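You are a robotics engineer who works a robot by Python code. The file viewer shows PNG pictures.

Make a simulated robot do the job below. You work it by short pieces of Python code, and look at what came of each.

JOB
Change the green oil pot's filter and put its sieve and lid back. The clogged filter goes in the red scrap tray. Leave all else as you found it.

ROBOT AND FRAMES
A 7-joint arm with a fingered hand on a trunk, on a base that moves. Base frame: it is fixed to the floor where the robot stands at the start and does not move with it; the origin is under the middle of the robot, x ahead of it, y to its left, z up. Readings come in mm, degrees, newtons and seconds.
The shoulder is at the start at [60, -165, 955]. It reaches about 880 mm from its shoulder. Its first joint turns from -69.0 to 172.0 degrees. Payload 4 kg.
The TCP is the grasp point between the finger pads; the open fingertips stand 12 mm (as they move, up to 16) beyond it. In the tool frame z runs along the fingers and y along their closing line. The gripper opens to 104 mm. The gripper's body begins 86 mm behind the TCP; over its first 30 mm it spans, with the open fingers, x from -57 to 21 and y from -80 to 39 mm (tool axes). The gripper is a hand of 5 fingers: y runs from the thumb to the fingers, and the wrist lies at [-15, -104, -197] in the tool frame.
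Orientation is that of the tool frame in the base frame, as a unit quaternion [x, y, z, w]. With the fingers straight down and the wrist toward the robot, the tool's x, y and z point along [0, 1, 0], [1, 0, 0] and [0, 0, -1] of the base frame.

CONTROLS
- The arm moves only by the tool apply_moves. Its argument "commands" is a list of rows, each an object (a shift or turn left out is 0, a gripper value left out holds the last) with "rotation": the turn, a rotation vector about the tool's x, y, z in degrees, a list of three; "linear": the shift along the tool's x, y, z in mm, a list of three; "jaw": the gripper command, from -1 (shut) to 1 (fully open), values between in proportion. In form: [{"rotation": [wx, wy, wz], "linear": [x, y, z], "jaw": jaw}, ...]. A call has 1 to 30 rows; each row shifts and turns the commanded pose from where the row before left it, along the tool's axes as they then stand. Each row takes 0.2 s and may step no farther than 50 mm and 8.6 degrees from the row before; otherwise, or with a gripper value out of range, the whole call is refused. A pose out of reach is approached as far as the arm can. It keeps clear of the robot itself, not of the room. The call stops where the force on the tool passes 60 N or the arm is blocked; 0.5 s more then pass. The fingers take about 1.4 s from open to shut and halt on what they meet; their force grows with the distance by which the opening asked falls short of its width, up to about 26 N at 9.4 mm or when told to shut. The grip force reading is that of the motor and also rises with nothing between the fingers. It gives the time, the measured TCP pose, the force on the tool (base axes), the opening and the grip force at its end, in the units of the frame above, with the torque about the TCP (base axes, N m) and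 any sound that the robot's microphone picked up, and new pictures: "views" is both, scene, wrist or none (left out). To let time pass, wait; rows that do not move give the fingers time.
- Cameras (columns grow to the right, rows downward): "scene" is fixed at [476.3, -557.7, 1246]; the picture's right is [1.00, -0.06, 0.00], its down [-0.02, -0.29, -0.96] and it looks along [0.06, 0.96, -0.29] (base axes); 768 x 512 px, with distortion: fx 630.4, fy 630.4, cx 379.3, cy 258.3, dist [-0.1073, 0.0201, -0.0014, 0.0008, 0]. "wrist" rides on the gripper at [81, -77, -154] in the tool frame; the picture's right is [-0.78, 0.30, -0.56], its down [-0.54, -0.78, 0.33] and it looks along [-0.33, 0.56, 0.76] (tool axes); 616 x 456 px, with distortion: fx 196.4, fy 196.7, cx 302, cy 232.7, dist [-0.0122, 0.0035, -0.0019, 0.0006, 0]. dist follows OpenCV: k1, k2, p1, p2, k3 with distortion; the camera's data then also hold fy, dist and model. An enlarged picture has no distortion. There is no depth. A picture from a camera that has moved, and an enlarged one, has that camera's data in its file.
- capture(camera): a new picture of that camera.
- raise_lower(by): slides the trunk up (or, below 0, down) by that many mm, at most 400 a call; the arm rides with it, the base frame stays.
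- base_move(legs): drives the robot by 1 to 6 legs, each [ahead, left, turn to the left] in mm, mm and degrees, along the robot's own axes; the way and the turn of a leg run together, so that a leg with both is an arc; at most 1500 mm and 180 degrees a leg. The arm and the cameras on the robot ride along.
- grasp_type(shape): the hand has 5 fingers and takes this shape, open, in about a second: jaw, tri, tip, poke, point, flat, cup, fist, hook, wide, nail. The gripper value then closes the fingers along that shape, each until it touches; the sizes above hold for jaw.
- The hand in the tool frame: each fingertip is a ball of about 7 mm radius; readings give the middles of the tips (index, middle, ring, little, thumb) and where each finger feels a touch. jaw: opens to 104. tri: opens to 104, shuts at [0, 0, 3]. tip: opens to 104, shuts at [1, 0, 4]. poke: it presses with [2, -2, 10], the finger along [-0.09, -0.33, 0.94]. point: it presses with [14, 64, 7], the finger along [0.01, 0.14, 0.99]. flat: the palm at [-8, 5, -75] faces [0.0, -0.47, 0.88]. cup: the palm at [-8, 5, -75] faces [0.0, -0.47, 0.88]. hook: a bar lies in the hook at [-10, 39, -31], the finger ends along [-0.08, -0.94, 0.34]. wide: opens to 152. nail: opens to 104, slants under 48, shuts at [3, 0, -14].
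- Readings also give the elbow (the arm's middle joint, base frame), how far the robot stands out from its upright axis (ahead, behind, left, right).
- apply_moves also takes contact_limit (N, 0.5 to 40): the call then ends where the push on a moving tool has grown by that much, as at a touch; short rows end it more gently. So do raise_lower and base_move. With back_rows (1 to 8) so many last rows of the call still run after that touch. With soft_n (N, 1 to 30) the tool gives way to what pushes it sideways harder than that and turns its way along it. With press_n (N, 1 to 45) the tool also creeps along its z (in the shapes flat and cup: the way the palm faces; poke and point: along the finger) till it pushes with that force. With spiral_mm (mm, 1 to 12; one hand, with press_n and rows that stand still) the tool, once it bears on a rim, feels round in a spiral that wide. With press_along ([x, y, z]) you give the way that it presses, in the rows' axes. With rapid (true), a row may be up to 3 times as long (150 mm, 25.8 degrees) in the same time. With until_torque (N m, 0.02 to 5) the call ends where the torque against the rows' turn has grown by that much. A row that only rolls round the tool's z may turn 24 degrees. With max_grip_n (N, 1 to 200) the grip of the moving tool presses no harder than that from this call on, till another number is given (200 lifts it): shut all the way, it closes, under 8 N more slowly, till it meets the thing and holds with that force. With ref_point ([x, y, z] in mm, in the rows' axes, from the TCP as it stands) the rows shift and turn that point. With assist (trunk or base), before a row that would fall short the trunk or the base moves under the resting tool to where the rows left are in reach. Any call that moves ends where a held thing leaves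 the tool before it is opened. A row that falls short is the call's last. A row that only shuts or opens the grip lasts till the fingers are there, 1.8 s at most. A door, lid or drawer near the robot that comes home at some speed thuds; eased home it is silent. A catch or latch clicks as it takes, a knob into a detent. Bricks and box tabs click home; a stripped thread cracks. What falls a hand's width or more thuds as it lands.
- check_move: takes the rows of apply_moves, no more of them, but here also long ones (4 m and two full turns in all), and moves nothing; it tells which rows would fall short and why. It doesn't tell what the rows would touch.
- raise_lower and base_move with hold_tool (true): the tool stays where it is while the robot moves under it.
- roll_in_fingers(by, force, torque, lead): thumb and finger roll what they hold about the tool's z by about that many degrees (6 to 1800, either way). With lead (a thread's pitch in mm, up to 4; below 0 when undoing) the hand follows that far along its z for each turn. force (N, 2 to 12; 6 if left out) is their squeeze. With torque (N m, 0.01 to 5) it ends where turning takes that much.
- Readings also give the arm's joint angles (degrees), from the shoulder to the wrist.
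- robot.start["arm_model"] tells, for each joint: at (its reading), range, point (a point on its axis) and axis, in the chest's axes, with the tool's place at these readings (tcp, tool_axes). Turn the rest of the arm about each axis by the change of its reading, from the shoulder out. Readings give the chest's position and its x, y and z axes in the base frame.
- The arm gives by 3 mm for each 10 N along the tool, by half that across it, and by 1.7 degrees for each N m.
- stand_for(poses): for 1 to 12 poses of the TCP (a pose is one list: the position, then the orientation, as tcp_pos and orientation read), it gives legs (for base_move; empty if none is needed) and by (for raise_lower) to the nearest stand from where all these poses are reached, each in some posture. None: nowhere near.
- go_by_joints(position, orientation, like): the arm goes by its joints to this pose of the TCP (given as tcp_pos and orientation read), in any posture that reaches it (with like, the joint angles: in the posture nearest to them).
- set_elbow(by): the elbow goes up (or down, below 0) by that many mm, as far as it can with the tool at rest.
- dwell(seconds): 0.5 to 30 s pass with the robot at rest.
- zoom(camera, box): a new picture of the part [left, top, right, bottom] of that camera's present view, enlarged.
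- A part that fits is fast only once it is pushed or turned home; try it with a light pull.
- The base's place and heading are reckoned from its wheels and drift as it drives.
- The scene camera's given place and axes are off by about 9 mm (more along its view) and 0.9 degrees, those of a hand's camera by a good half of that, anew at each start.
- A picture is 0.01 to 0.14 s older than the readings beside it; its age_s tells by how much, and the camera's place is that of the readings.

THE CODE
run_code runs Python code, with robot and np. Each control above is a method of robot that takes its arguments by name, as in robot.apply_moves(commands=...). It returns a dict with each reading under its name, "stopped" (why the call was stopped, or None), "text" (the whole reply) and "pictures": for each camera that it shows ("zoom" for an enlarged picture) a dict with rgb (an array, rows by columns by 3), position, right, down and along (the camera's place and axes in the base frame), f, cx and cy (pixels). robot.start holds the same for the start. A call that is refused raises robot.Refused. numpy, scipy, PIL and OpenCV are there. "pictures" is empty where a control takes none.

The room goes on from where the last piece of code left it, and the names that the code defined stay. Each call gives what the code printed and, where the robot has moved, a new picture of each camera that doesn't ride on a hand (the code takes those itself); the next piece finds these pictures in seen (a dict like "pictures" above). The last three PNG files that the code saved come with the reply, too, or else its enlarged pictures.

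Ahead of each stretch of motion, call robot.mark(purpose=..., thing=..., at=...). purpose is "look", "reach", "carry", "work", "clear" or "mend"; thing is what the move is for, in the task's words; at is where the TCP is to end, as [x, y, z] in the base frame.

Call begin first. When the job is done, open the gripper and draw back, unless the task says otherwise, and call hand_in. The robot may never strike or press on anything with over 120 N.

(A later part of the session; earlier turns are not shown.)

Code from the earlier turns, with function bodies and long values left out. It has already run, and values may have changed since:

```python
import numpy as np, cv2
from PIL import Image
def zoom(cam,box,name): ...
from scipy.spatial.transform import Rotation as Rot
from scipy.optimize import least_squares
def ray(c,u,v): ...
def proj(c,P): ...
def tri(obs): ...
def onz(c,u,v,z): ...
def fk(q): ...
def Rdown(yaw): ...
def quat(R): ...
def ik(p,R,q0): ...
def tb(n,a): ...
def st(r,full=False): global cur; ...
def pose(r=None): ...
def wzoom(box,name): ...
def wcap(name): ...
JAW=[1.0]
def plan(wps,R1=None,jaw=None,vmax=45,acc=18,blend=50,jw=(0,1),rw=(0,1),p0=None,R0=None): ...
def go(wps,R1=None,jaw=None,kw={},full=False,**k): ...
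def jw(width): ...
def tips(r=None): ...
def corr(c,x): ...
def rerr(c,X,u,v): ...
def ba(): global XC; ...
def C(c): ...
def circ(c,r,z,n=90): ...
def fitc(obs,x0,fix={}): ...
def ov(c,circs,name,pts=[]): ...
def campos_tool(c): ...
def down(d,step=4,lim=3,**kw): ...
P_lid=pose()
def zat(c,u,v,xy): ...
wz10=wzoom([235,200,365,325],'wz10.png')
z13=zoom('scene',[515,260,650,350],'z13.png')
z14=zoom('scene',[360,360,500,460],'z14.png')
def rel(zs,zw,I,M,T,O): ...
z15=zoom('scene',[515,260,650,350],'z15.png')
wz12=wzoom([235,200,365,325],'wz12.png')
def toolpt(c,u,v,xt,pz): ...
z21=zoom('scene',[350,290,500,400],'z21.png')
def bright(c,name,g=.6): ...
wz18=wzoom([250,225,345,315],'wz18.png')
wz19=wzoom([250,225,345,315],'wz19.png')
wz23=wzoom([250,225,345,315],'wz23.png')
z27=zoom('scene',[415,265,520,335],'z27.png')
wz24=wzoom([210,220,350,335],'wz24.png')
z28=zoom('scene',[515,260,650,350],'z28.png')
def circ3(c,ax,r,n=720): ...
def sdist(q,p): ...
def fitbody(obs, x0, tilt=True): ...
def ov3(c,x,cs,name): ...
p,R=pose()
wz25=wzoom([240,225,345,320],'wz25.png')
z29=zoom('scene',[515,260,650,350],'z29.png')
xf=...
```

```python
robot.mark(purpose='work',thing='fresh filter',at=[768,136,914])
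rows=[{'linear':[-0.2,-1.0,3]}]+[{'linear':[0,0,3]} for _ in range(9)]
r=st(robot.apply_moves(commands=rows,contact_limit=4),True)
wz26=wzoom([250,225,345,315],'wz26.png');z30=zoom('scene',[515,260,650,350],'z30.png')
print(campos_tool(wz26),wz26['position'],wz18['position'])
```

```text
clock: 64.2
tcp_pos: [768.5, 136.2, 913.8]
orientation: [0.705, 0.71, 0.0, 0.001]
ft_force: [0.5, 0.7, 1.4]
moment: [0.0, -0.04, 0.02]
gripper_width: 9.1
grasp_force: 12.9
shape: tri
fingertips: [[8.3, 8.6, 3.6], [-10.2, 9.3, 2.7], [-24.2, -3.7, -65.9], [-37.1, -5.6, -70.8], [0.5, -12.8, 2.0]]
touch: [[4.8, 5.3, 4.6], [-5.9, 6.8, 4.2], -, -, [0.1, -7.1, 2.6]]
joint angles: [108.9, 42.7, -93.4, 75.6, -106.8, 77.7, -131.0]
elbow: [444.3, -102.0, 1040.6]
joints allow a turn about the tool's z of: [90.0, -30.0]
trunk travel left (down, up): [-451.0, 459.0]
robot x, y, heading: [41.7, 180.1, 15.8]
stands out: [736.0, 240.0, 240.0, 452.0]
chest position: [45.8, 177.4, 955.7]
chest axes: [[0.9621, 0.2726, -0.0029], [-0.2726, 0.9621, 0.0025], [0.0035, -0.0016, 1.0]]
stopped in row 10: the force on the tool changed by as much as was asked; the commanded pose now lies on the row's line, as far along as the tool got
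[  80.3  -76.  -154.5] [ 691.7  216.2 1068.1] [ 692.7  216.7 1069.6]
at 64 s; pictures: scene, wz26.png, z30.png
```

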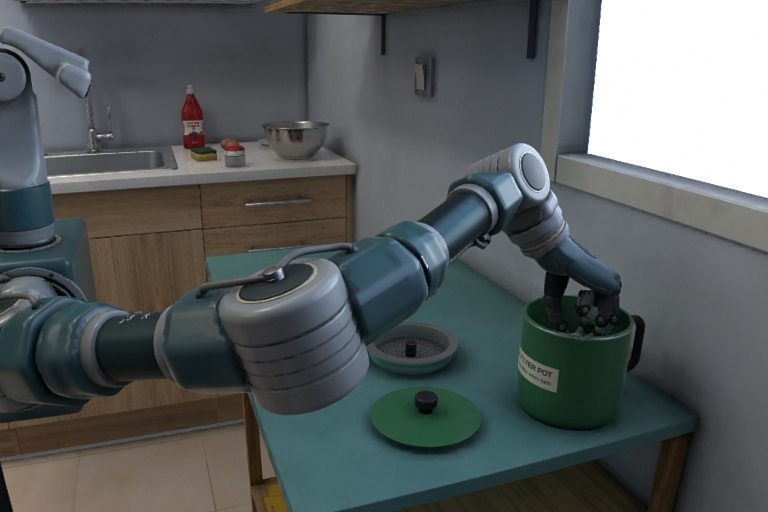

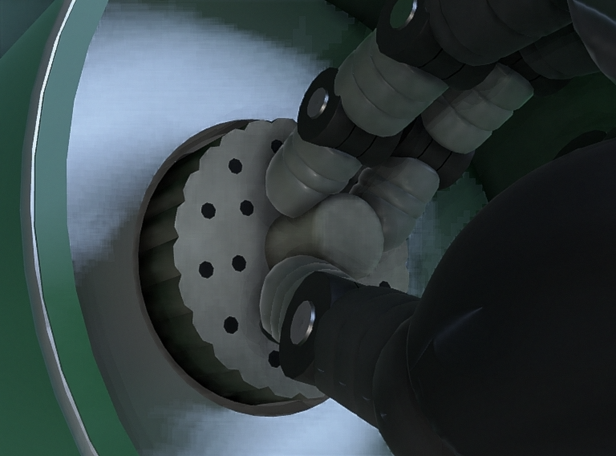

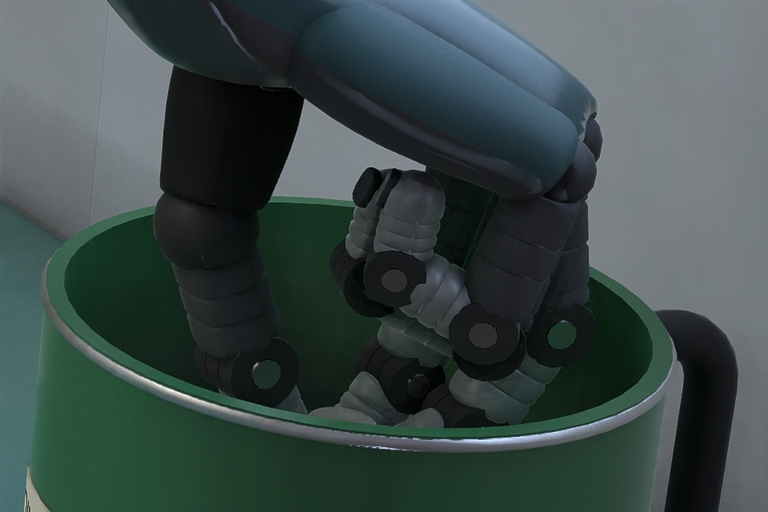

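```python
r=st(robot.apply_moves(commands=[{'linear':[0,0,0]}]*4,press_n=7),True)
wz27=wzoom([250,225,345,315],'wz27.png');z31=zoom('scene',[515,260,650,350],'z31.png')
print(wz27['position'])
```

```text
clock: 65.2
tcp_pos: [768.6, 136.4, 913.4]
orientation: [0.704, 0.71, 0.001, 0.002]
ft_force: [-1.4, 1.0, 6.4]
mean force: [-0.66, 0.87, 4.48]
moment: [-0.02, -0.04, -0.02]
gripper_width: 8.4
grasp_force: 15.4
shape: tri
fingertips: [[8.3, 8.6, 3.6], [-10.2, 9.3, 2.7], [-24.2, -3.7, -65.9], [-37.1, -5.6, -70.8], [0.5, -12.8, 2.0]]
touch: [[4.7, 5.4, 3.3], [-5.5, 6.1, 5.1], -, -, [-1.2, -7.7, 2.6]]
joint angles: [108.8, 42.7, -93.4, 75.7, -107.0, 77.4, -130.8]
elbow: [444.2, -105.2, 1036.7]
joints allow a turn about the tool's z of: [90.0, -30.0]
trunk travel left (down, up): [-451.0, 459.0]
robot x, y, heading: [41.7, 180.0, 15.8]
stands out: [737.0, 240.0, 240.0, 451.0]
chest position: [44.5, 177.4, 955.4]
chest axes: [[0.9622, 0.2725, -0.002], [-0.2725, 0.9622, 0.0023], [0.0026, -0.0016, 1.0]]
[ 691.1  216.3 1068. ]
at 65 s; pictures: scene, wz27.png, z31.png
```

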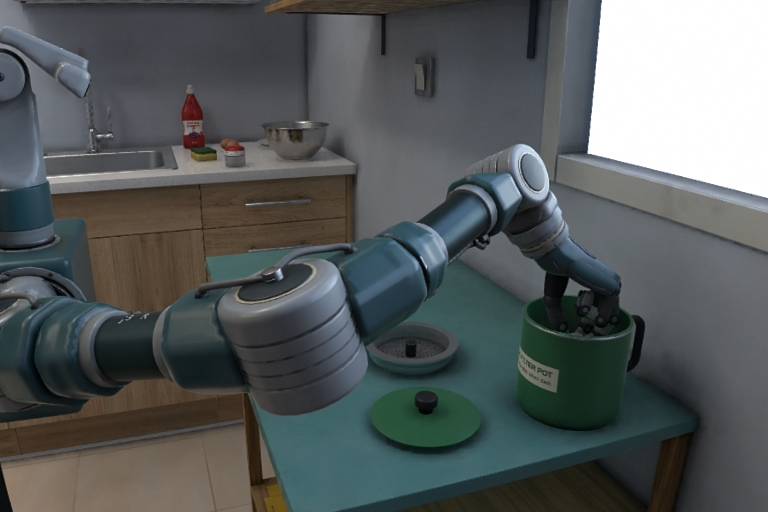

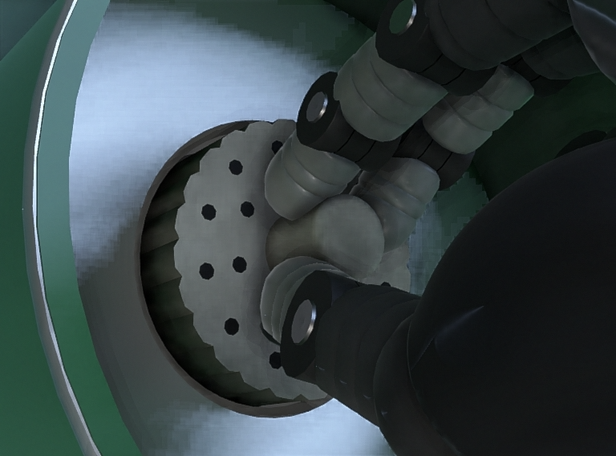

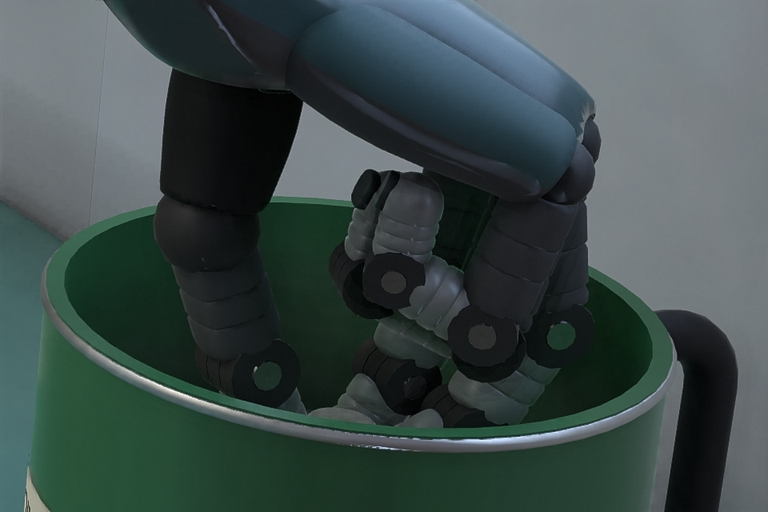

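```python
robot.mark(purpose='clear',thing='fresh filter',at=[768,136,985])
r=st(robot.apply_moves(commands=[{'linear':[0,0,-1.8],'jaw':-1},{'jaw':jw(29)}]));JAW[0]=jw(29)
wz28=wzoom([250,225,345,315],'wz28.png');z32=zoom('scene',[515,260,650,350],'z32.png')
```

```text
{'stopped': None, 'clock': 66.9, 'tcp_pos': [769.0, 135.4, 910.8], 'orientation': [0.705, 0.709, 0.0, 0.001], 'ft_force': [-0.9, -1.4, 1.4], 'moment': [0.01, 0.06, -0.03], 'gripper_width': 33.1, 'grasp_force': 4.5, 'joint angles': [108.7, 42.6, -93.5, 75.7, -107.0, 77.6, -130.8], 'elbow': [444.2, -105.2, 1036.7]}
at 67 s; pictures: scene, wz28.png, z32.png
```

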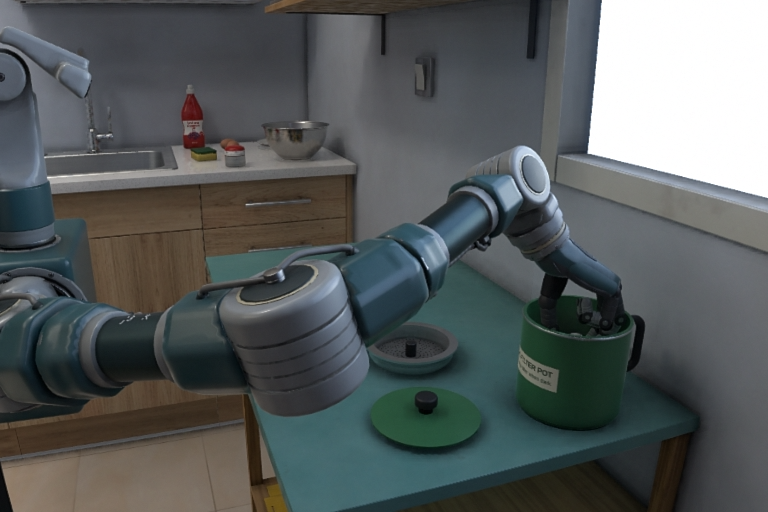

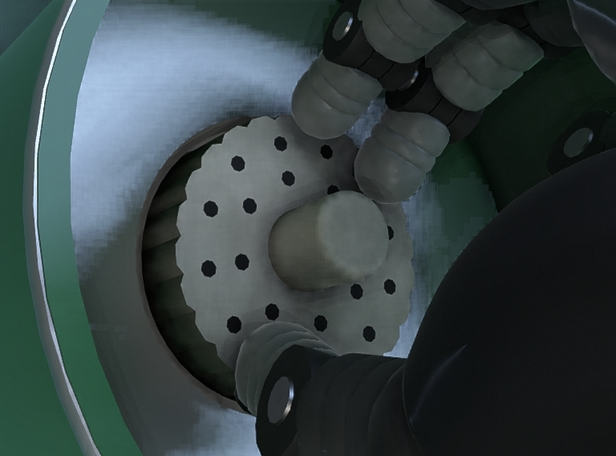

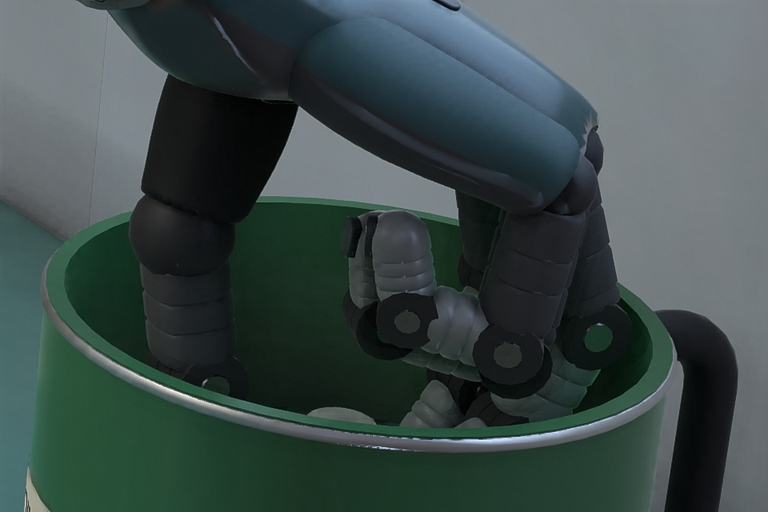

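```python
p,R=pose()
print(onz(C(z21),318,241,843))
robot.mark(purpose='reach',thing='sieve',at=[582,278,839])
wps=[[p[0]-0.5,p[1],1000],[582,278,985],[582,278,864]]
r=go(wps,Rdown(0),jw(33),blend=[36,75],vmax=38,acc=10,jw=(.35,.8),full=True)
wz29=wzoom([235,200,365,325],'wz29.png');z33=zoom('scene',[350,290,480,385],'z33.png');z34=zoom('scene',[515,280,650,370],'z34.png')
print(campos_tool(wz29))
```

```text
[578.8 278.9 843. ]
clock: 67.9
tcp_pos: [769.1, 135.6, 920.8]
orientation: [0.705, 0.709, -0.001, 0.0]
ft_force: [1.1, -0.7, -0.5]
moment: [0.01, 0.02, 0.01]
gripper_width: 28.8
grasp_force: 0.1
shape: tri
fingertips: [[8.6, 21.2, 4.0], [-8.7, 21.4, 4.2], [-25.3, -6.2, -56.5], [-35.9, -7.8, -62.1], [0.4, -21.6, 3.0]]
joint angles: [109.3, 42.3, -92.9, 75.0, -106.6, 78.5, -131.5]
elbow: [447.1, -102.0, 1042.6]
joints allow a turn about the tool's z of: [90.0, -30.0]
trunk travel left (down, up): [-451.0, 459.0]
robot x, y, heading: [41.7, 180.0, 15.8]
stands out: [745.0, 240.0, 240.0, 450.0]
chest position: [45.6, 177.8, 956.4]
chest axes: [[0.9622, 0.2725, -0.0034], [-0.2725, 0.9622, 0.0031], [0.0042, -0.0021, 1.0]]
stopped in row 3: the held thing left the tool; the commanded pose is now the measured one
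[  80.8  -76.7 -153.6]
at 68 s; pictures: scene, wz29.png, z33.png, z34.png
```

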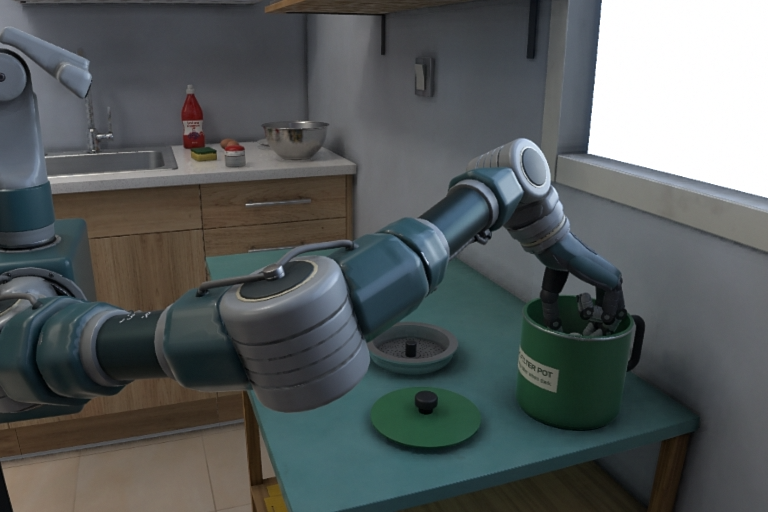

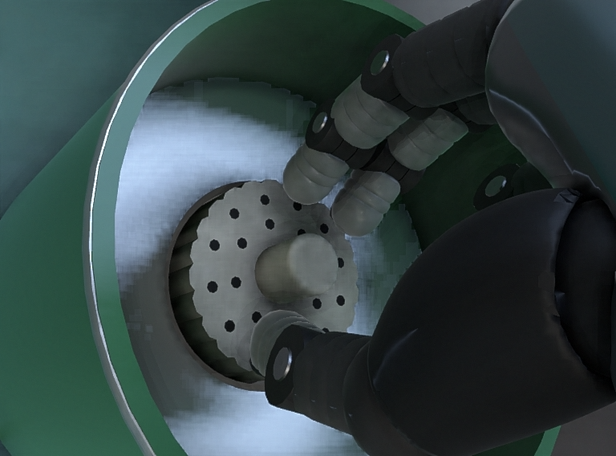

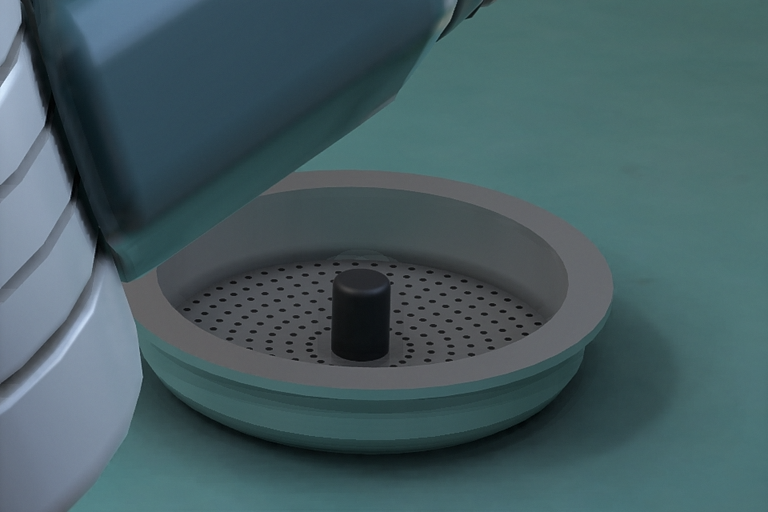

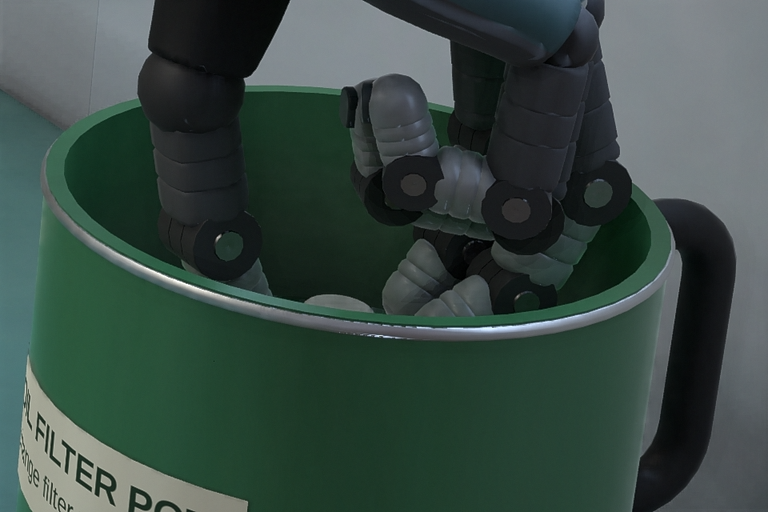

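```python
JAW[0]=jw(29);p,R=pose()
wps=[[p[0]-0.5,p[1],1000],[581.5,278,985],[581.5,278,864]]
r=go(wps,Rdown(0),jw(33),blend=[36,75],vmax=38,acc=10,jw=(.35,.8),full=True)
wz29=wzoom([235,200,365,325],'wz29.png');z33=zoom('scene',[350,290,480,385],'z33.png');z34=zoom('scene',[515,280,650,370],'z34.png')
print(campos_tool(wz29))
```

```text
clock: 71.1
tcp_pos: [580.7, 277.6, 863.6]
orientation: [0.705, 0.709, 0.0, 0.001]
ft_force: [0.5, -0.4, 0.9]
moment: [0.02, -0.05, -0.02]
gripper_width: 32.6
grasp_force: 0.1
shape: tri
fingertips: [[9.2, 24.1, 3.8], [-8.6, 23.5, 4.5], [-25.3, -6.2, -56.5], [-35.9, -7.8, -62.1], [0.2, -23.5, 3.0]]
joint angles: [109.5, 34.2, -94.7, 109.6, -110.0, 90.8, -90.3]
elbow: [458.1, -57.1, 1051.0]
joints allow a turn about the tool's z of: [300.0, -60.0]
trunk travel left (down, up): [-451.0, 459.0]
robot x, y, heading: [41.7, 180.0, 15.8]
stands out: [604.0, 240.0, 240.0, 406.0]
chest position: [44.0, 178.2, 955.3]
chest axes: [[0.9622, 0.2724, -0.0028], [-0.2724, 0.9622, 0.002], [0.0032, -0.0012, 1.0]]
[  82.4  -76.1 -154.1]
at 71 s; pictures: scene, wz29.png, z33.png, z34.png
```

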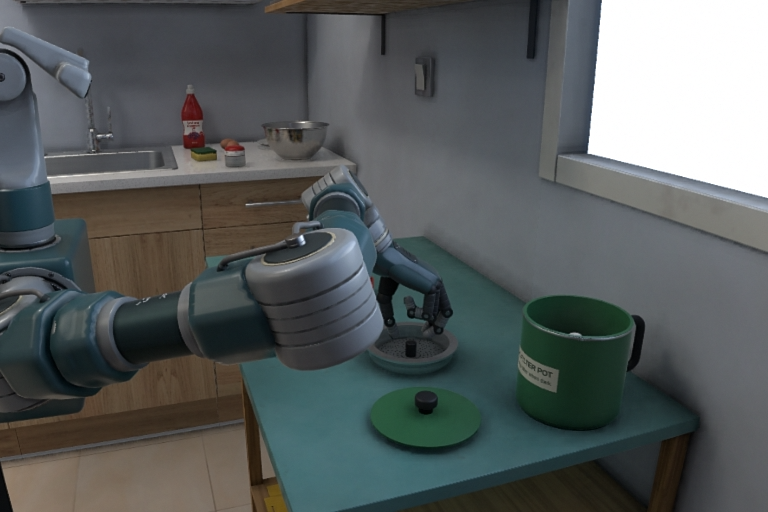

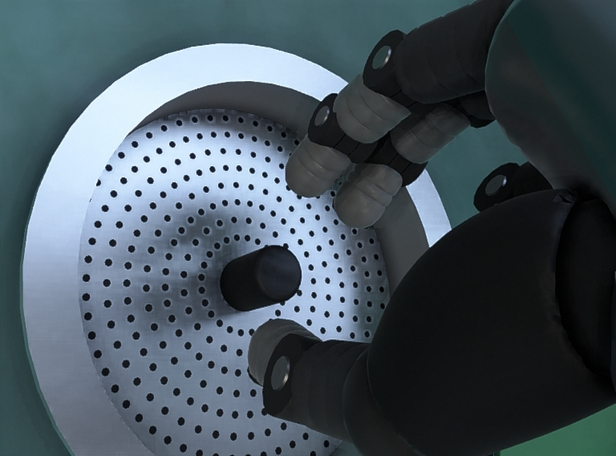

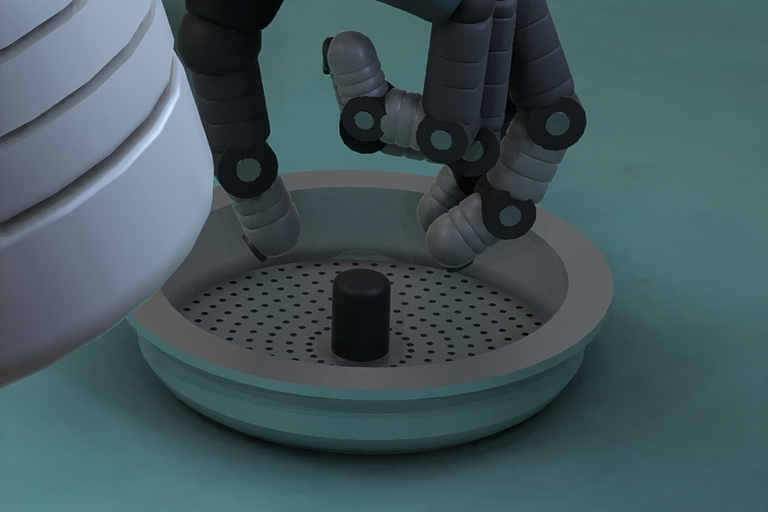

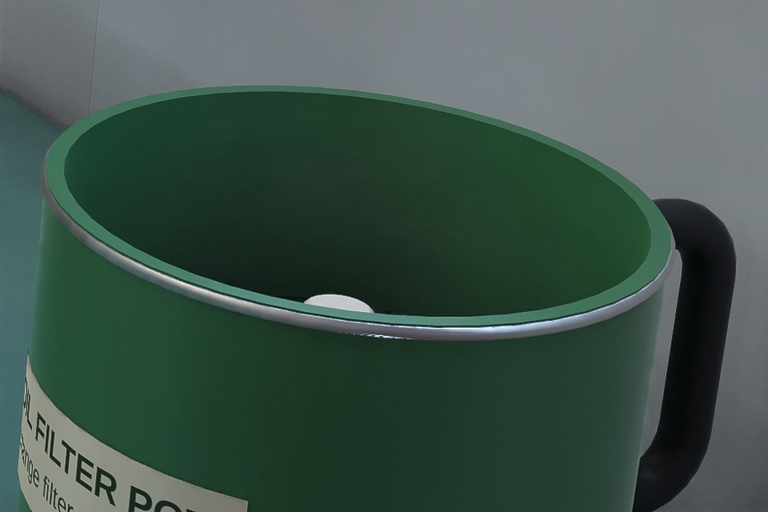

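```python
O=rel(z33,wz29,(442,212,311,170),(452,243,358,201),(273,229,278,350),(362,279,281,272))
tgt=np.array([O[0]-0.3,O[1]-0.2,O[2]-3.8]);print(tgt)
assert np.linalg.norm(tgt-[582,278,839.5])<5
r=go([[tgt[0],tgt[1],853],tgt],vmax=10,acc=5,blend=8)
wz30=wzoom([235,200,365,325],'wz30.png');z35=zoom('scene',[350,290,480,385],'z35.png')
```

```text
I (array([602.3, 287.5, 859.5]), [0.9, 0.9])
M (array([602.9, 269.8, 858.5]), [1.0, 1.0])
T (array([554.6, 278.3, 859.2]), [0.5, 0.5])
O (array([579.1, 277.8, 844. ]), [0.5, 0.5])
tips seen - read [-2.1  0.6 -0.8]  object in reading frame [581.3 277.1 844.8]  tcp [580.7 277.6 863.6]
[581.  276.9 841. ]
{'stopped': None, 'clock': 72.2, 'tcp_pos': [581.3, 276.3, 839.6], 'orientation': [0.705, 0.709, -0.001, 0.0], 'ft_force': [-0.4, 0.4, -1.0], 'moment': [0.02, 0.01, 0.01], 'gripper_width': 32.6, 'grasp_force': 0.1, 'joint angles': [107.4, 34.7, -96.1, 110.9, -112.5, 89.5, -88.8], 'elbow': [458.9, -55.8, 1039.2]}
at 72 s; pictures: scene, wz30.png, z35.png
```

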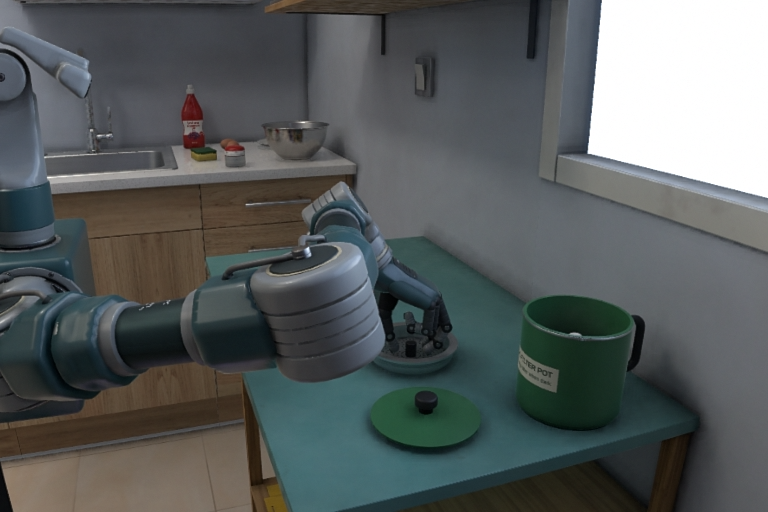

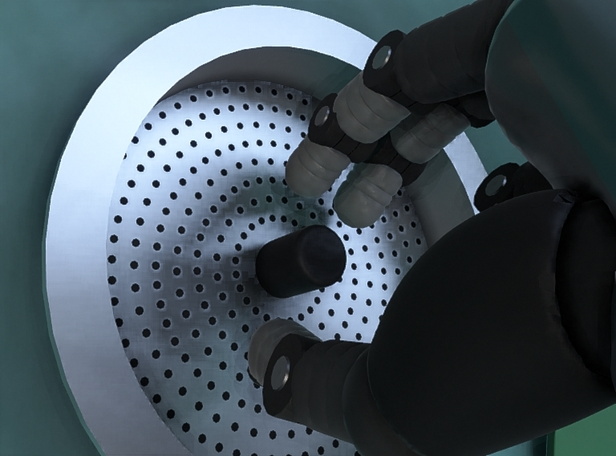

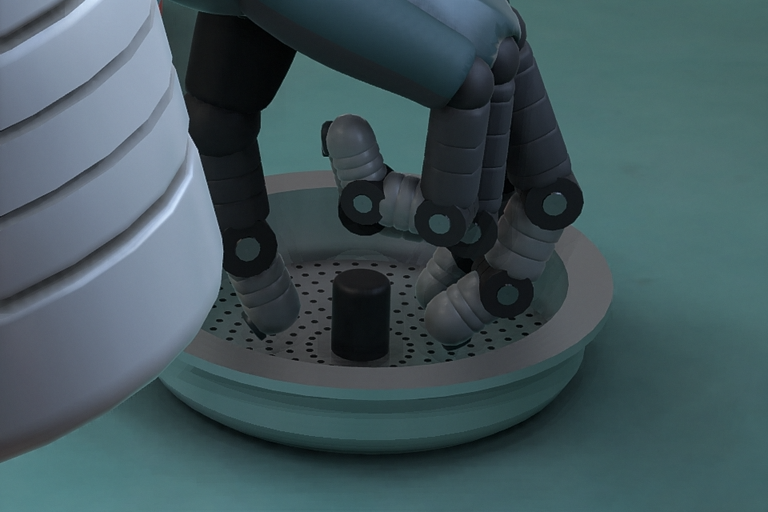

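```python
r=st(robot.apply_moves(commands=[{'jaw':-1},{'jaw':-1}],max_grip_n=12),True);JAW[0]=-1
assert 6<r['gripper_width']<14
G_s2=pose()
robot.mark(purpose='carry',thing='sieve',at=[767.5,135.8,942])
p,R=pose()
r=go([[p[0],p[1],1005],[767.5,135.8,1005],[767.5,135.8,976]],blend=[85,28],vmax=36,acc=9)
wz31=wzoom([190,190,370,345],'wz31.png');z36=zoom('scene',[510,250,660,360],'z36.png')
print(campos_tool(wz31),wz31['position'],wz12['position'])
```

```text
clock: 74.0
tcp_pos: [581.5, 276.3, 839.8]
orientation: [0.705, 0.709, 0.0, 0.001]
ft_force: [0.4, 0.5, 0.5]
mean force: [-0.01, -0.13, 0.18]
moment: [0.06, -0.02, 0.01]
gripper_width: 7.1
grasp_force: 9.1
shape: tri
fingertips: [[8.2, 10.1, 4.7], [-9.5, 9.3, 4.1], [-25.0, -7.4, -59.9], [-36.5, -6.9, -66.6], [0.0, -13.0, 2.9]]
touch: [[5.6, 6.7, 5.6], [-4.6, 4.7, 3.9], -, -, [0.9, -7.8, 3.0]]
joint angles: [107.4, 34.7, -96.1, 110.9, -112.5, 89.5, -88.7]
elbow: [460.5, -59.4, 1043.9]
joints allow a turn about the tool's z of: [290.0, -60.0]
trunk travel left (down, up): [-451.0, 459.0]
robot x, y, heading: [41.7, 180.0, 15.8]
stands out: [593.0, 240.0, 240.0, 409.0]
chest position: [43.9, 178.2, 955.3]
chest axes: [[0.9622, 0.2725, -0.0027], [-0.2724, 0.9622, 0.002], [0.0032, -0.0012, 1.0]]
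{'stopped': None, 'clock': 77.5, 'tcp_pos': [766.1, 135.5, 975.4], 'orientation': [0.707, 0.707, 0.0, 0.002], 'ft_force': [-0.1, -0.1, -0.9], 'moment': [0.01, 0.01, 0.0], 'gripper_width': 6.4, 'grasp_force': 12.3, 'joint angles': [113.3, 39.5, -90.2, 69.6, -104.9, 83.6, -135.4], 'elbow': [440.6, -85.2, 1061.6]}
[  80.6  -75.7 -156.1] [ 690.   216.5 1131.1] [ 690.5  218.1 1096.2]
at 78 s; pictures: scene, wz31.png, z36.png
```

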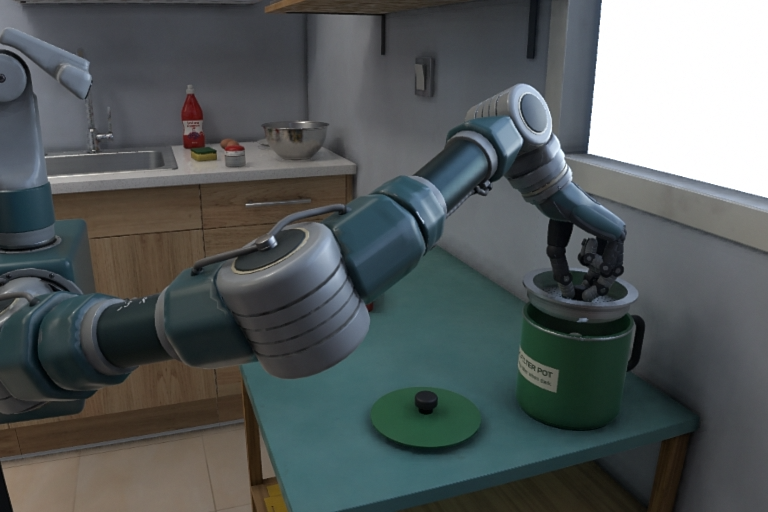

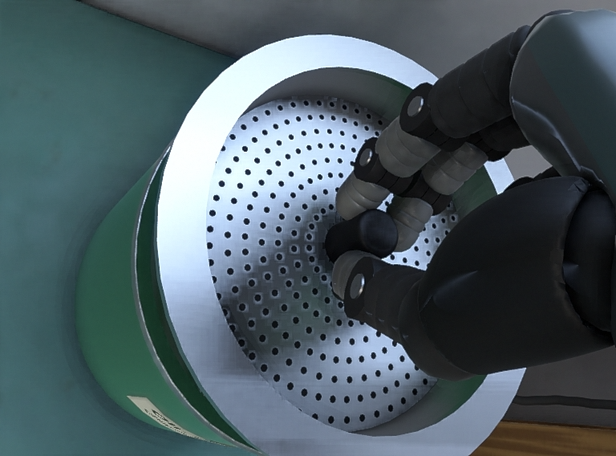

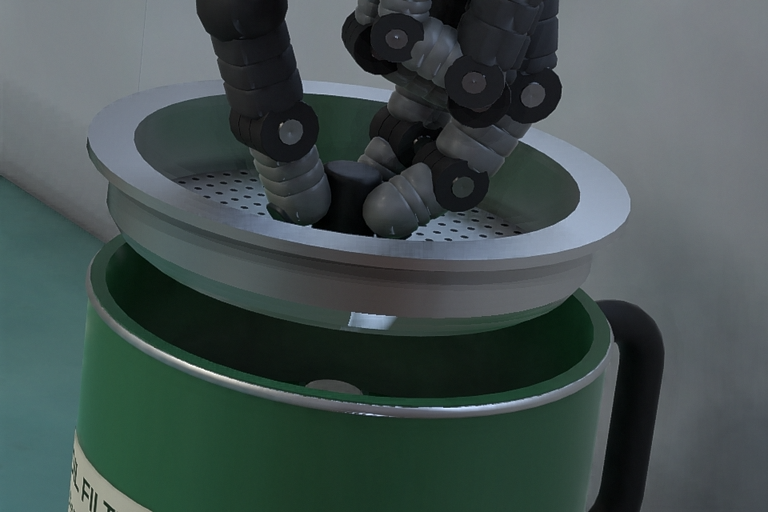

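```python
print('now');xs=fitbody([(z36,0,67.2,[(87,134),(120,103),(200,83),(330,81),(560,141),(610,172),(631,205),(600,240),(520,257),(430,259),(300,245),(180,213),(110,172)]),(z36,0,56,[(134,137),(165,108),(220,95),(340,95),(540,155),(580,195),(550,226),(470,241),(330,233),(230,209),(160,172)]),
 (wz31,0,67.2,[(157,230),(170,155),(210,85),(270,43),(325,34),(400,52),(170,330),(205,405),(250,448),(525,375),(495,435)]),(wz31,0,56,[(207,225),(222,150),(265,93),(330,67),(395,82),(222,310),(262,385),(330,430),(400,435),(450,412)])],[766,135,982])
print('at first');x0=fitbody([(z13,0,67.2,[(33,265),(70,217),(150,190),(300,183),(560,245),(630,281),(679,340),(640,392),(550,419),(440,426),(300,412),(170,377),(70,323)]),(z13,0,56,[(88,270),(120,226),(300,200),(560,268),(620,330),(580,377),(500,397),(420,401),(280,385),(160,345),(105,305)]),
 (wz10,0,67.2,[(33,280),(50,185),(100,98),(170,50),(240,40),(320,58),(45,370),(78,448),(457,228)]),(wz10,0,56,[(88,275),(105,185),(150,115),(240,78),(310,93),(100,360),(150,445)])],[766,135,948])
ov3(z36,xs,[(0,67.2),(0,56)],'o1.png');ov3(wz31,xs,[(0,67.2),(0,56)],'o2.png')
```

```text
now
[765.  136.5 983.4   1.1   0.3] rms 1.12
at first
[765.6 137.2 947.3  -0.   -0.1] rms 0.97
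at 78 s; pictures: o1.png, o2.png
```

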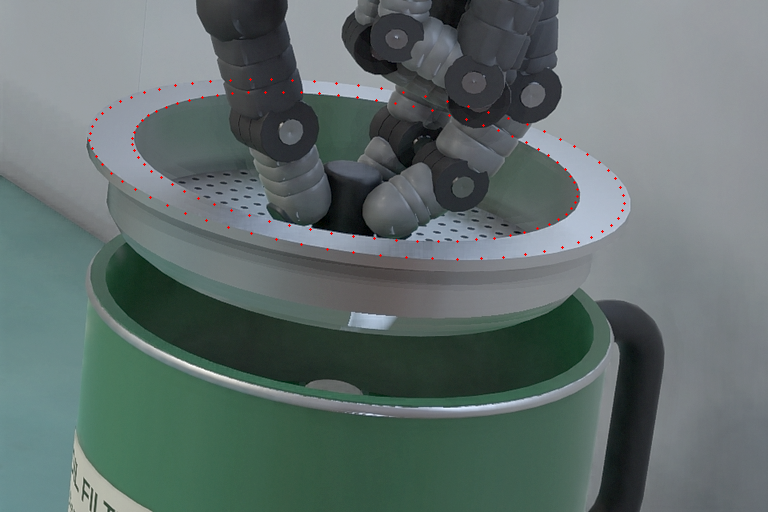

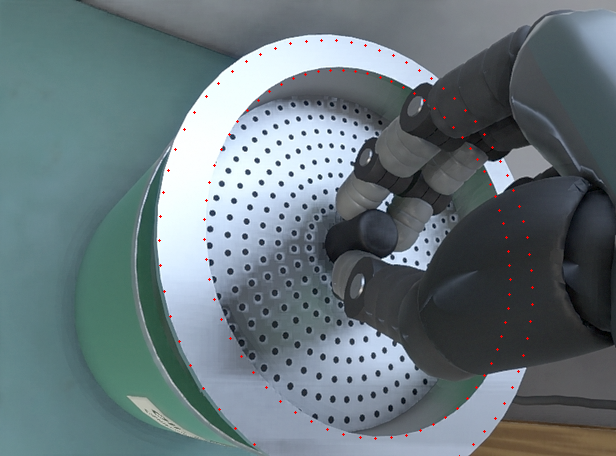

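```python
rows=[{'linear':[0.2,0.6,4],'rotation':[-0.5,0,0]}]*2+[{'linear':[0,0,4]}]*5+[{'linear':[0,0,3]}]*4
# keep the way down vertical in the base frame
p,R=pose();out=[]
for rw in rows:
    d=np.array([rw['linear'][1],rw['linear'][0],-rw['linear'][2]]);out.append({'linear':(R.T@d).tolist(),'rotation':rw.get('rotation',[0,0,0])})
    R=R@Rot.from_rotvec(np.radians(out[-1]['rotation'])).as_matrix()
r=st(robot.apply_moves(commands=out,contact_limit=4),True)
wz32=wzoom([235,200,365,325],'wz32.png');z37=zoom('scene',[515,260,650,350],'z37.png')
```

```text
clock: 80.4
tcp_pos: [767.9, 136.0, 942.4]
orientation: [0.707, 0.707, 0.006, 0.007]
ft_force: [0.0, -2.0, -0.8]
moment: [-0.04, -0.02, -0.02]
gripper_width: 7.4
grasp_force: 11.9
shape: tri
fingertips: [[8.6, 10.0, 3.8], [-8.2, 8.5, 3.7], [-25.6, -4.5, -65.0], [-38.0, -5.0, -69.9], [0.2, -11.4, 2.8]]
touch: [[5.5, 6.7, 4.8], [-5.0, 5.9, 6.1], -, -, [-0.1, -7.3, 3.0]]
joint angles: [110.7, 41.8, -92.2, 74.5, -106.9, 79.8, -131.6]
elbow: [440.4, -99.0, 1050.6]
joints allow a turn about the tool's z of: [90.0, -30.0]
trunk travel left (down, up): [-452.0, 458.0]
robot x, y, heading: [41.7, 180.0, 15.8]
stands out: [734.0, 240.0, 240.0, 447.0]
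chest position: [43.5, 176.4, 956.8]
chest axes: [[0.9622, 0.2724, -0.0029], [-0.2724, 0.9622, 0.0031], [0.0036, -0.0022, 1.0]]
stopped in row 11: the force on the tool changed by as much as was asked; the commanded pose now lies on the row's line, as far along as the tool got
at 80 s; pictures: scene, wz32.png, z37.png
```

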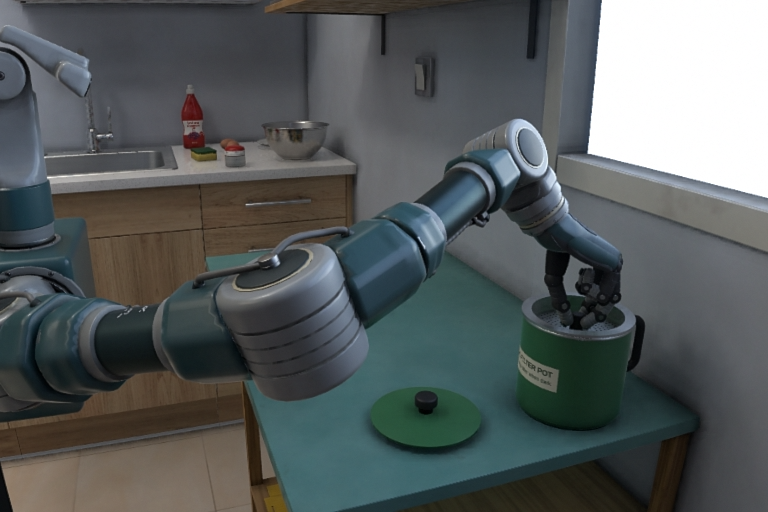

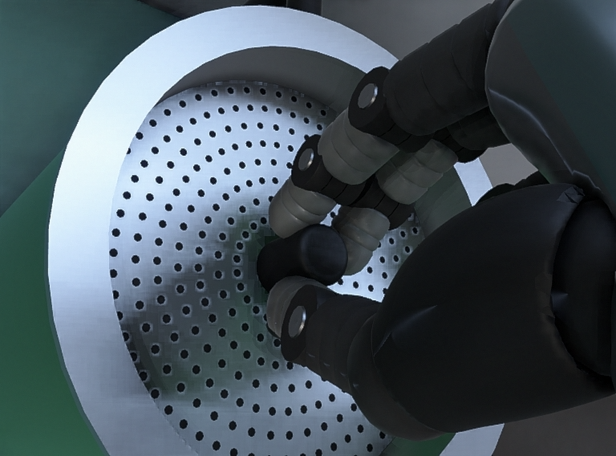

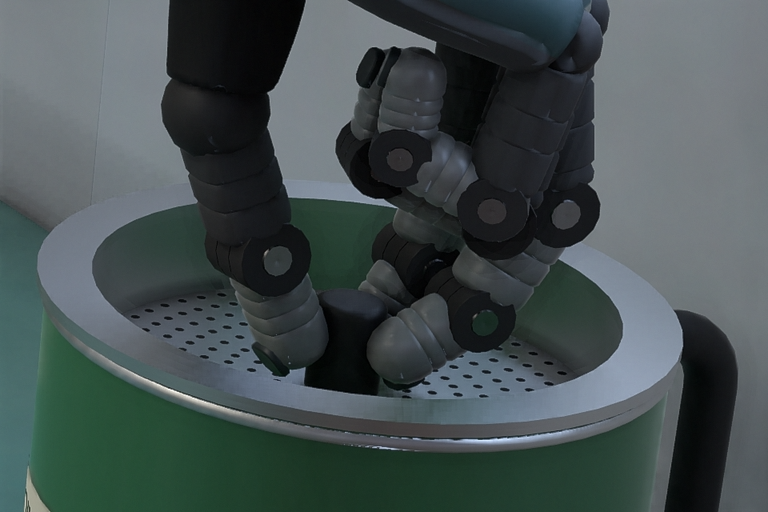

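```python
robot.mark(purpose='clear',thing='sieve',at=[767,136,985])
r=st(robot.apply_moves(commands=[{'linear':[0,-0.4,0.8]},{'jaw':jw(32)}]));JAW[0]=jw(32)
z38=zoom('scene',[515,260,650,350],'z38.png');wz33=wzoom([235,200,365,325],'wz33.png')
Image.fromarray(np.vstack([z15['rgb'][170:470],z38['rgb'][170:470]])).save('cmp.png')
print(onz(C(z14),362,175,857), P_lid[0])
```

```text
{'stopped': None, 'clock': 82.2, 'tcp_pos': [768.2, 136.6, 940.2], 'orientation': [0.707, 0.707, 0.006, 0.007], 'ft_force': [0.0, 0.2, -0.1], 'moment': [0.0, -0.04, 0.01], 'gripper_width': 33.9, 'grasp_force': 0.0, 'joint angles': [110.7, 41.9, -92.2, 74.7, -106.9, 79.7, -131.4], 'elbow': [441.5, -98.2, 1051.0]}
[578.7 105.8 857. ] [583.5 106.6 853. ]
at 82 s; pictures: scene, z38.png, wz33.png, cmp.png
```

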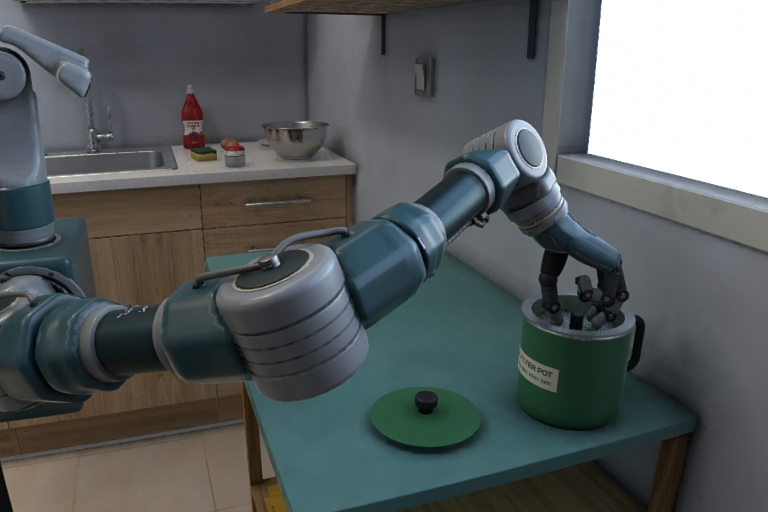

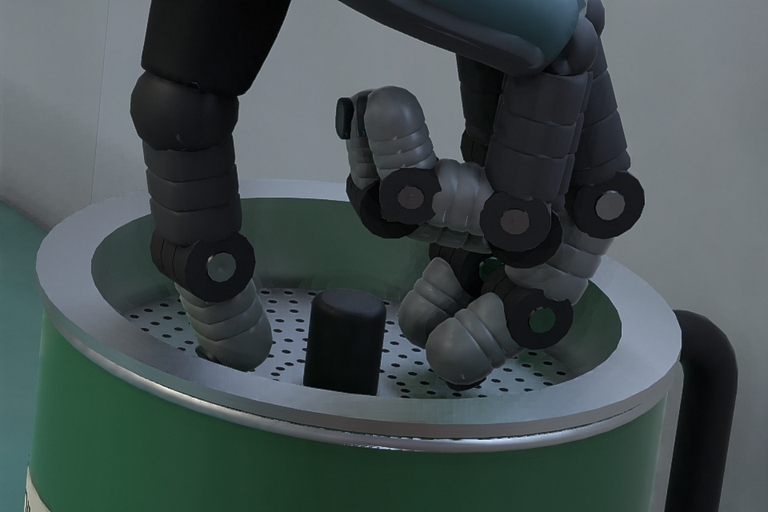

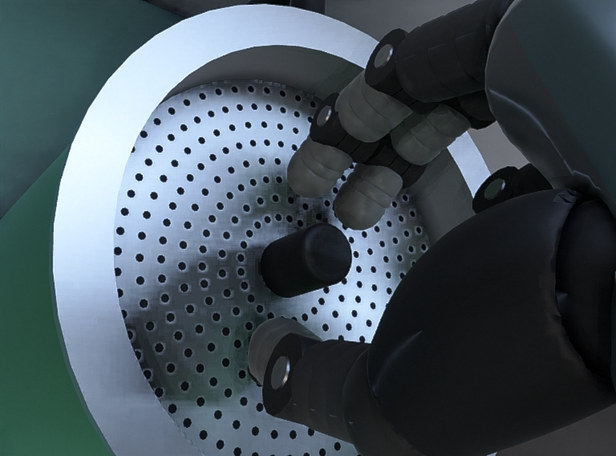

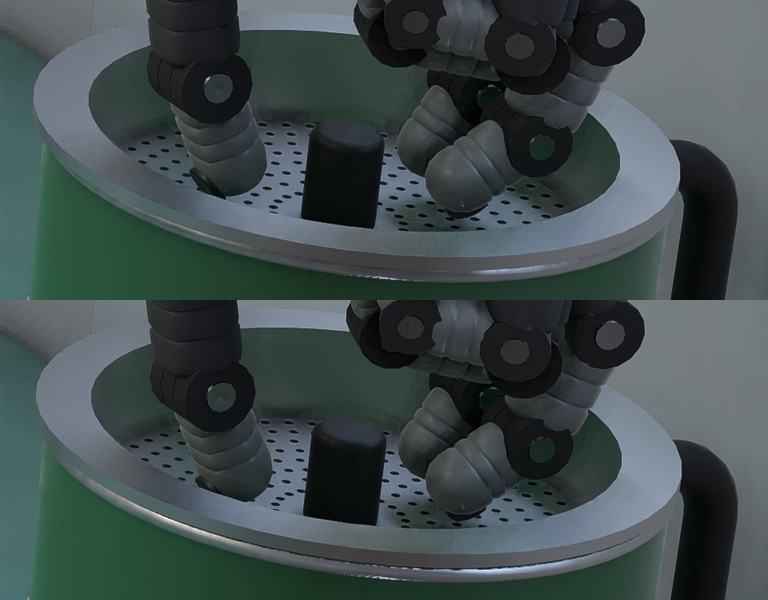

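```python
robot.mark(purpose='reach',thing='lid of the green oil pot',at=[582,106.5,853])
p,R=pose()
wps=[[p[0],p[1],998],[582,106.5,985],[582,106.5,878]]
r=go(wps,Rdown(0),jw(45),blend=[32,65],vmax=36,acc=10,jw=(.3,.8),full=True)
wz34=wzoom([235,215,365,335],'wz34.png');z39=zoom('scene',[365,345,490,440],'z39.png');z40=zoom('scene',[515,280,650,370],'z40.png')
print(campos_tool(wz34))
```

```text
clock: 85.3
tcp_pos: [579.7, 104.7, 877.0]
orientation: [0.708, 0.706, 0.001, -0.002]
ft_force: [-0.3, 0.4, -0.5]
moment: [0.0, 0.0, 0.02]
gripper_width: 44.7
grasp_force: 0.2
shape: tri
fingertips: [[8.3, 29.3, 3.9], [-9.2, 29.4, 3.6], [-25.5, -6.7, -56.8], [-35.7, -8.2, -60.9], [0.2, -30.3, 3.6]]
joint angles: [111.3, 64.2, -91.9, 122.4, -108.5, 88.9, -107.3]
elbow: [375.4, -208.7, 1019.0]
joints allow a turn about the tool's z of: [300.0, -50.0]
trunk travel left (down, up): [-452.0, 458.0]
robot x, y, heading: [41.7, 180.0, 15.8]
stands out: [560.0, 240.0, 240.0, 532.0]
chest position: [44.5, 177.0, 957.4]
chest axes: [[0.9622, 0.2724, -0.0021], [-0.2724, 0.9622, 0.0031], [0.0028, -0.0024, 1.0]]
[  81.6  -76.5 -154.5]
at 85 s; pictures: scene, wz34.png, z39.png, z40.png
```

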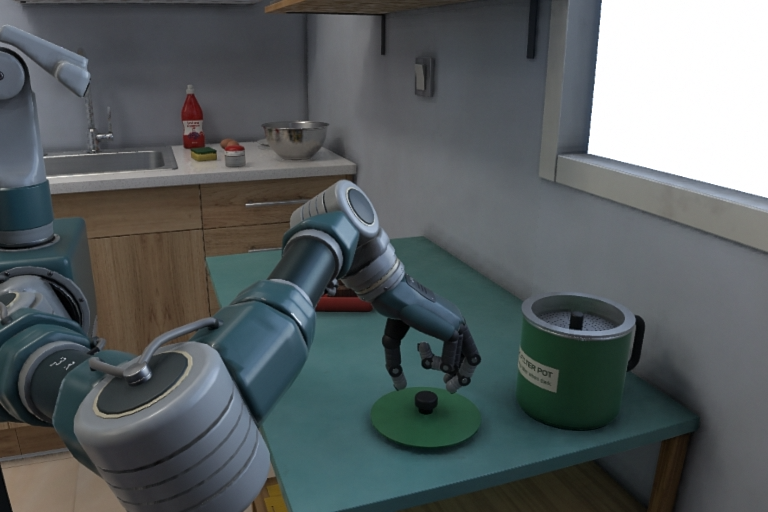

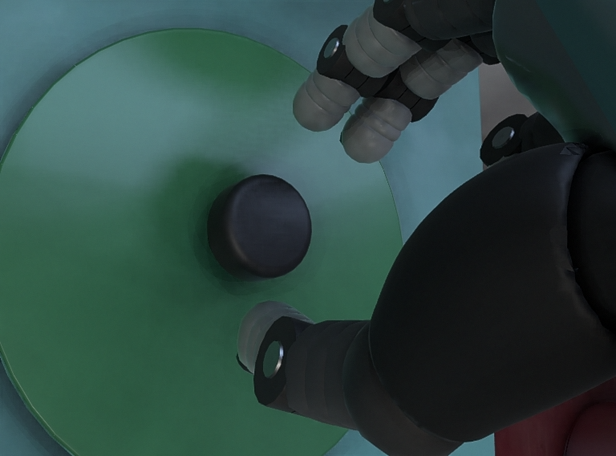

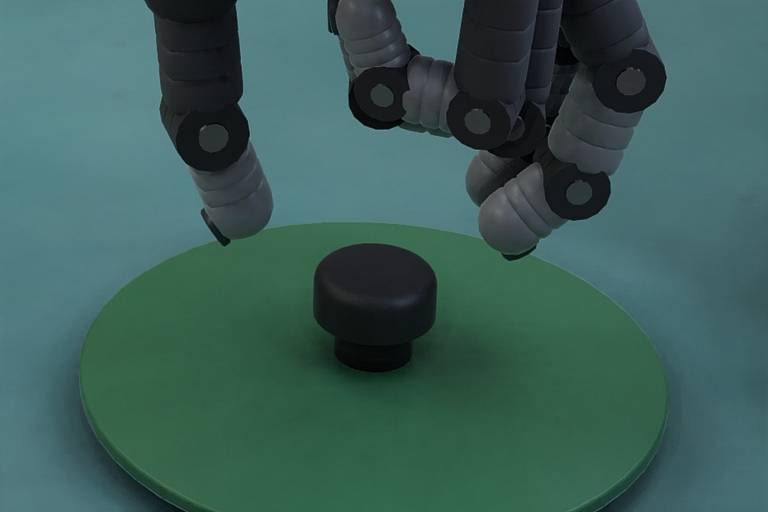

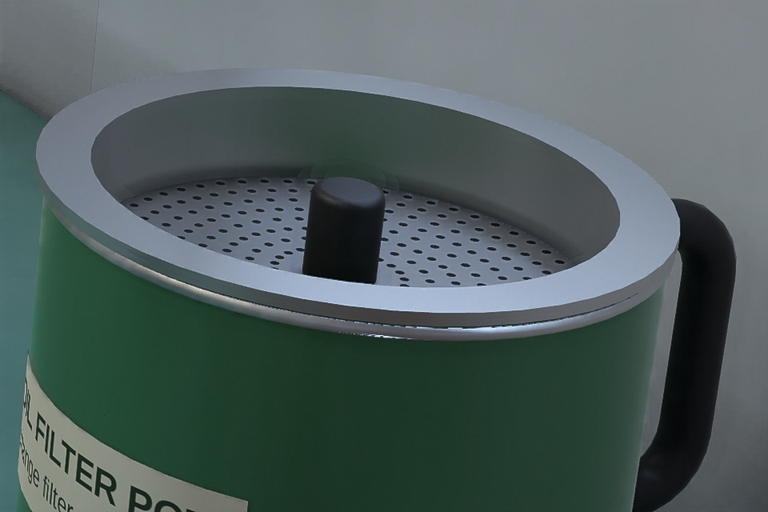

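```python
wz35=wzoom([295,40,425,180],'wz35.png')
O=rel(z39,wz34,(494,181,317,106),(508,224,366,138),(243,208,268,334),(376,266,270,223))
tgt=np.array([O[0]-0.3,O[1]+0.2,O[2]-3.6]);print(tgt)
assert np.linalg.norm(tgt-[582,106.5,853])<5
r=go([[tgt[0],tgt[1],866],tgt],vmax=10,acc=5,blend=8)
wz36=wzoom([255,215,375,325],'wz36.png');z41=zoom('scene',[365,345,490,440],'z41.png')
```

```text
I (array([606.9, 113.4, 873.7]), [0.3, 0.3])
M (array([607.3,  95.6, 872.9]), [0.6, 0.6])
T (array([548.2, 104.5, 873. ]), [0.1, 0.1])
O (array([579. , 106.3, 856.3]), [0.1, 0.1])
tips seen - read [-1.7  0.1 -0.1]  object in reading frame [580.7 106.3 856.4]  tcp [579.7 104.7 877. ]
[580.4 106.5 852.8]
{'stopped': None, 'clock': 86.8, 'tcp_pos': [582.9, 107.5, 853.2], 'orientation': [0.708, 0.706, 0.001, -0.002], 'ft_force': [-0.6, 0.2, 0.1], 'moment': [0.0, 0.05, -0.02], 'gripper_width': 44.7, 'grasp_force': 0.0, 'joint angles': [108.7, 64.6, -93.2, 123.6, -111.5, 86.9, -105.7], 'elbow': [373.2, -207.3, 1005.3]}
at 87 s; pictures: scene, wz35.png, wz36.png, z41.png
```

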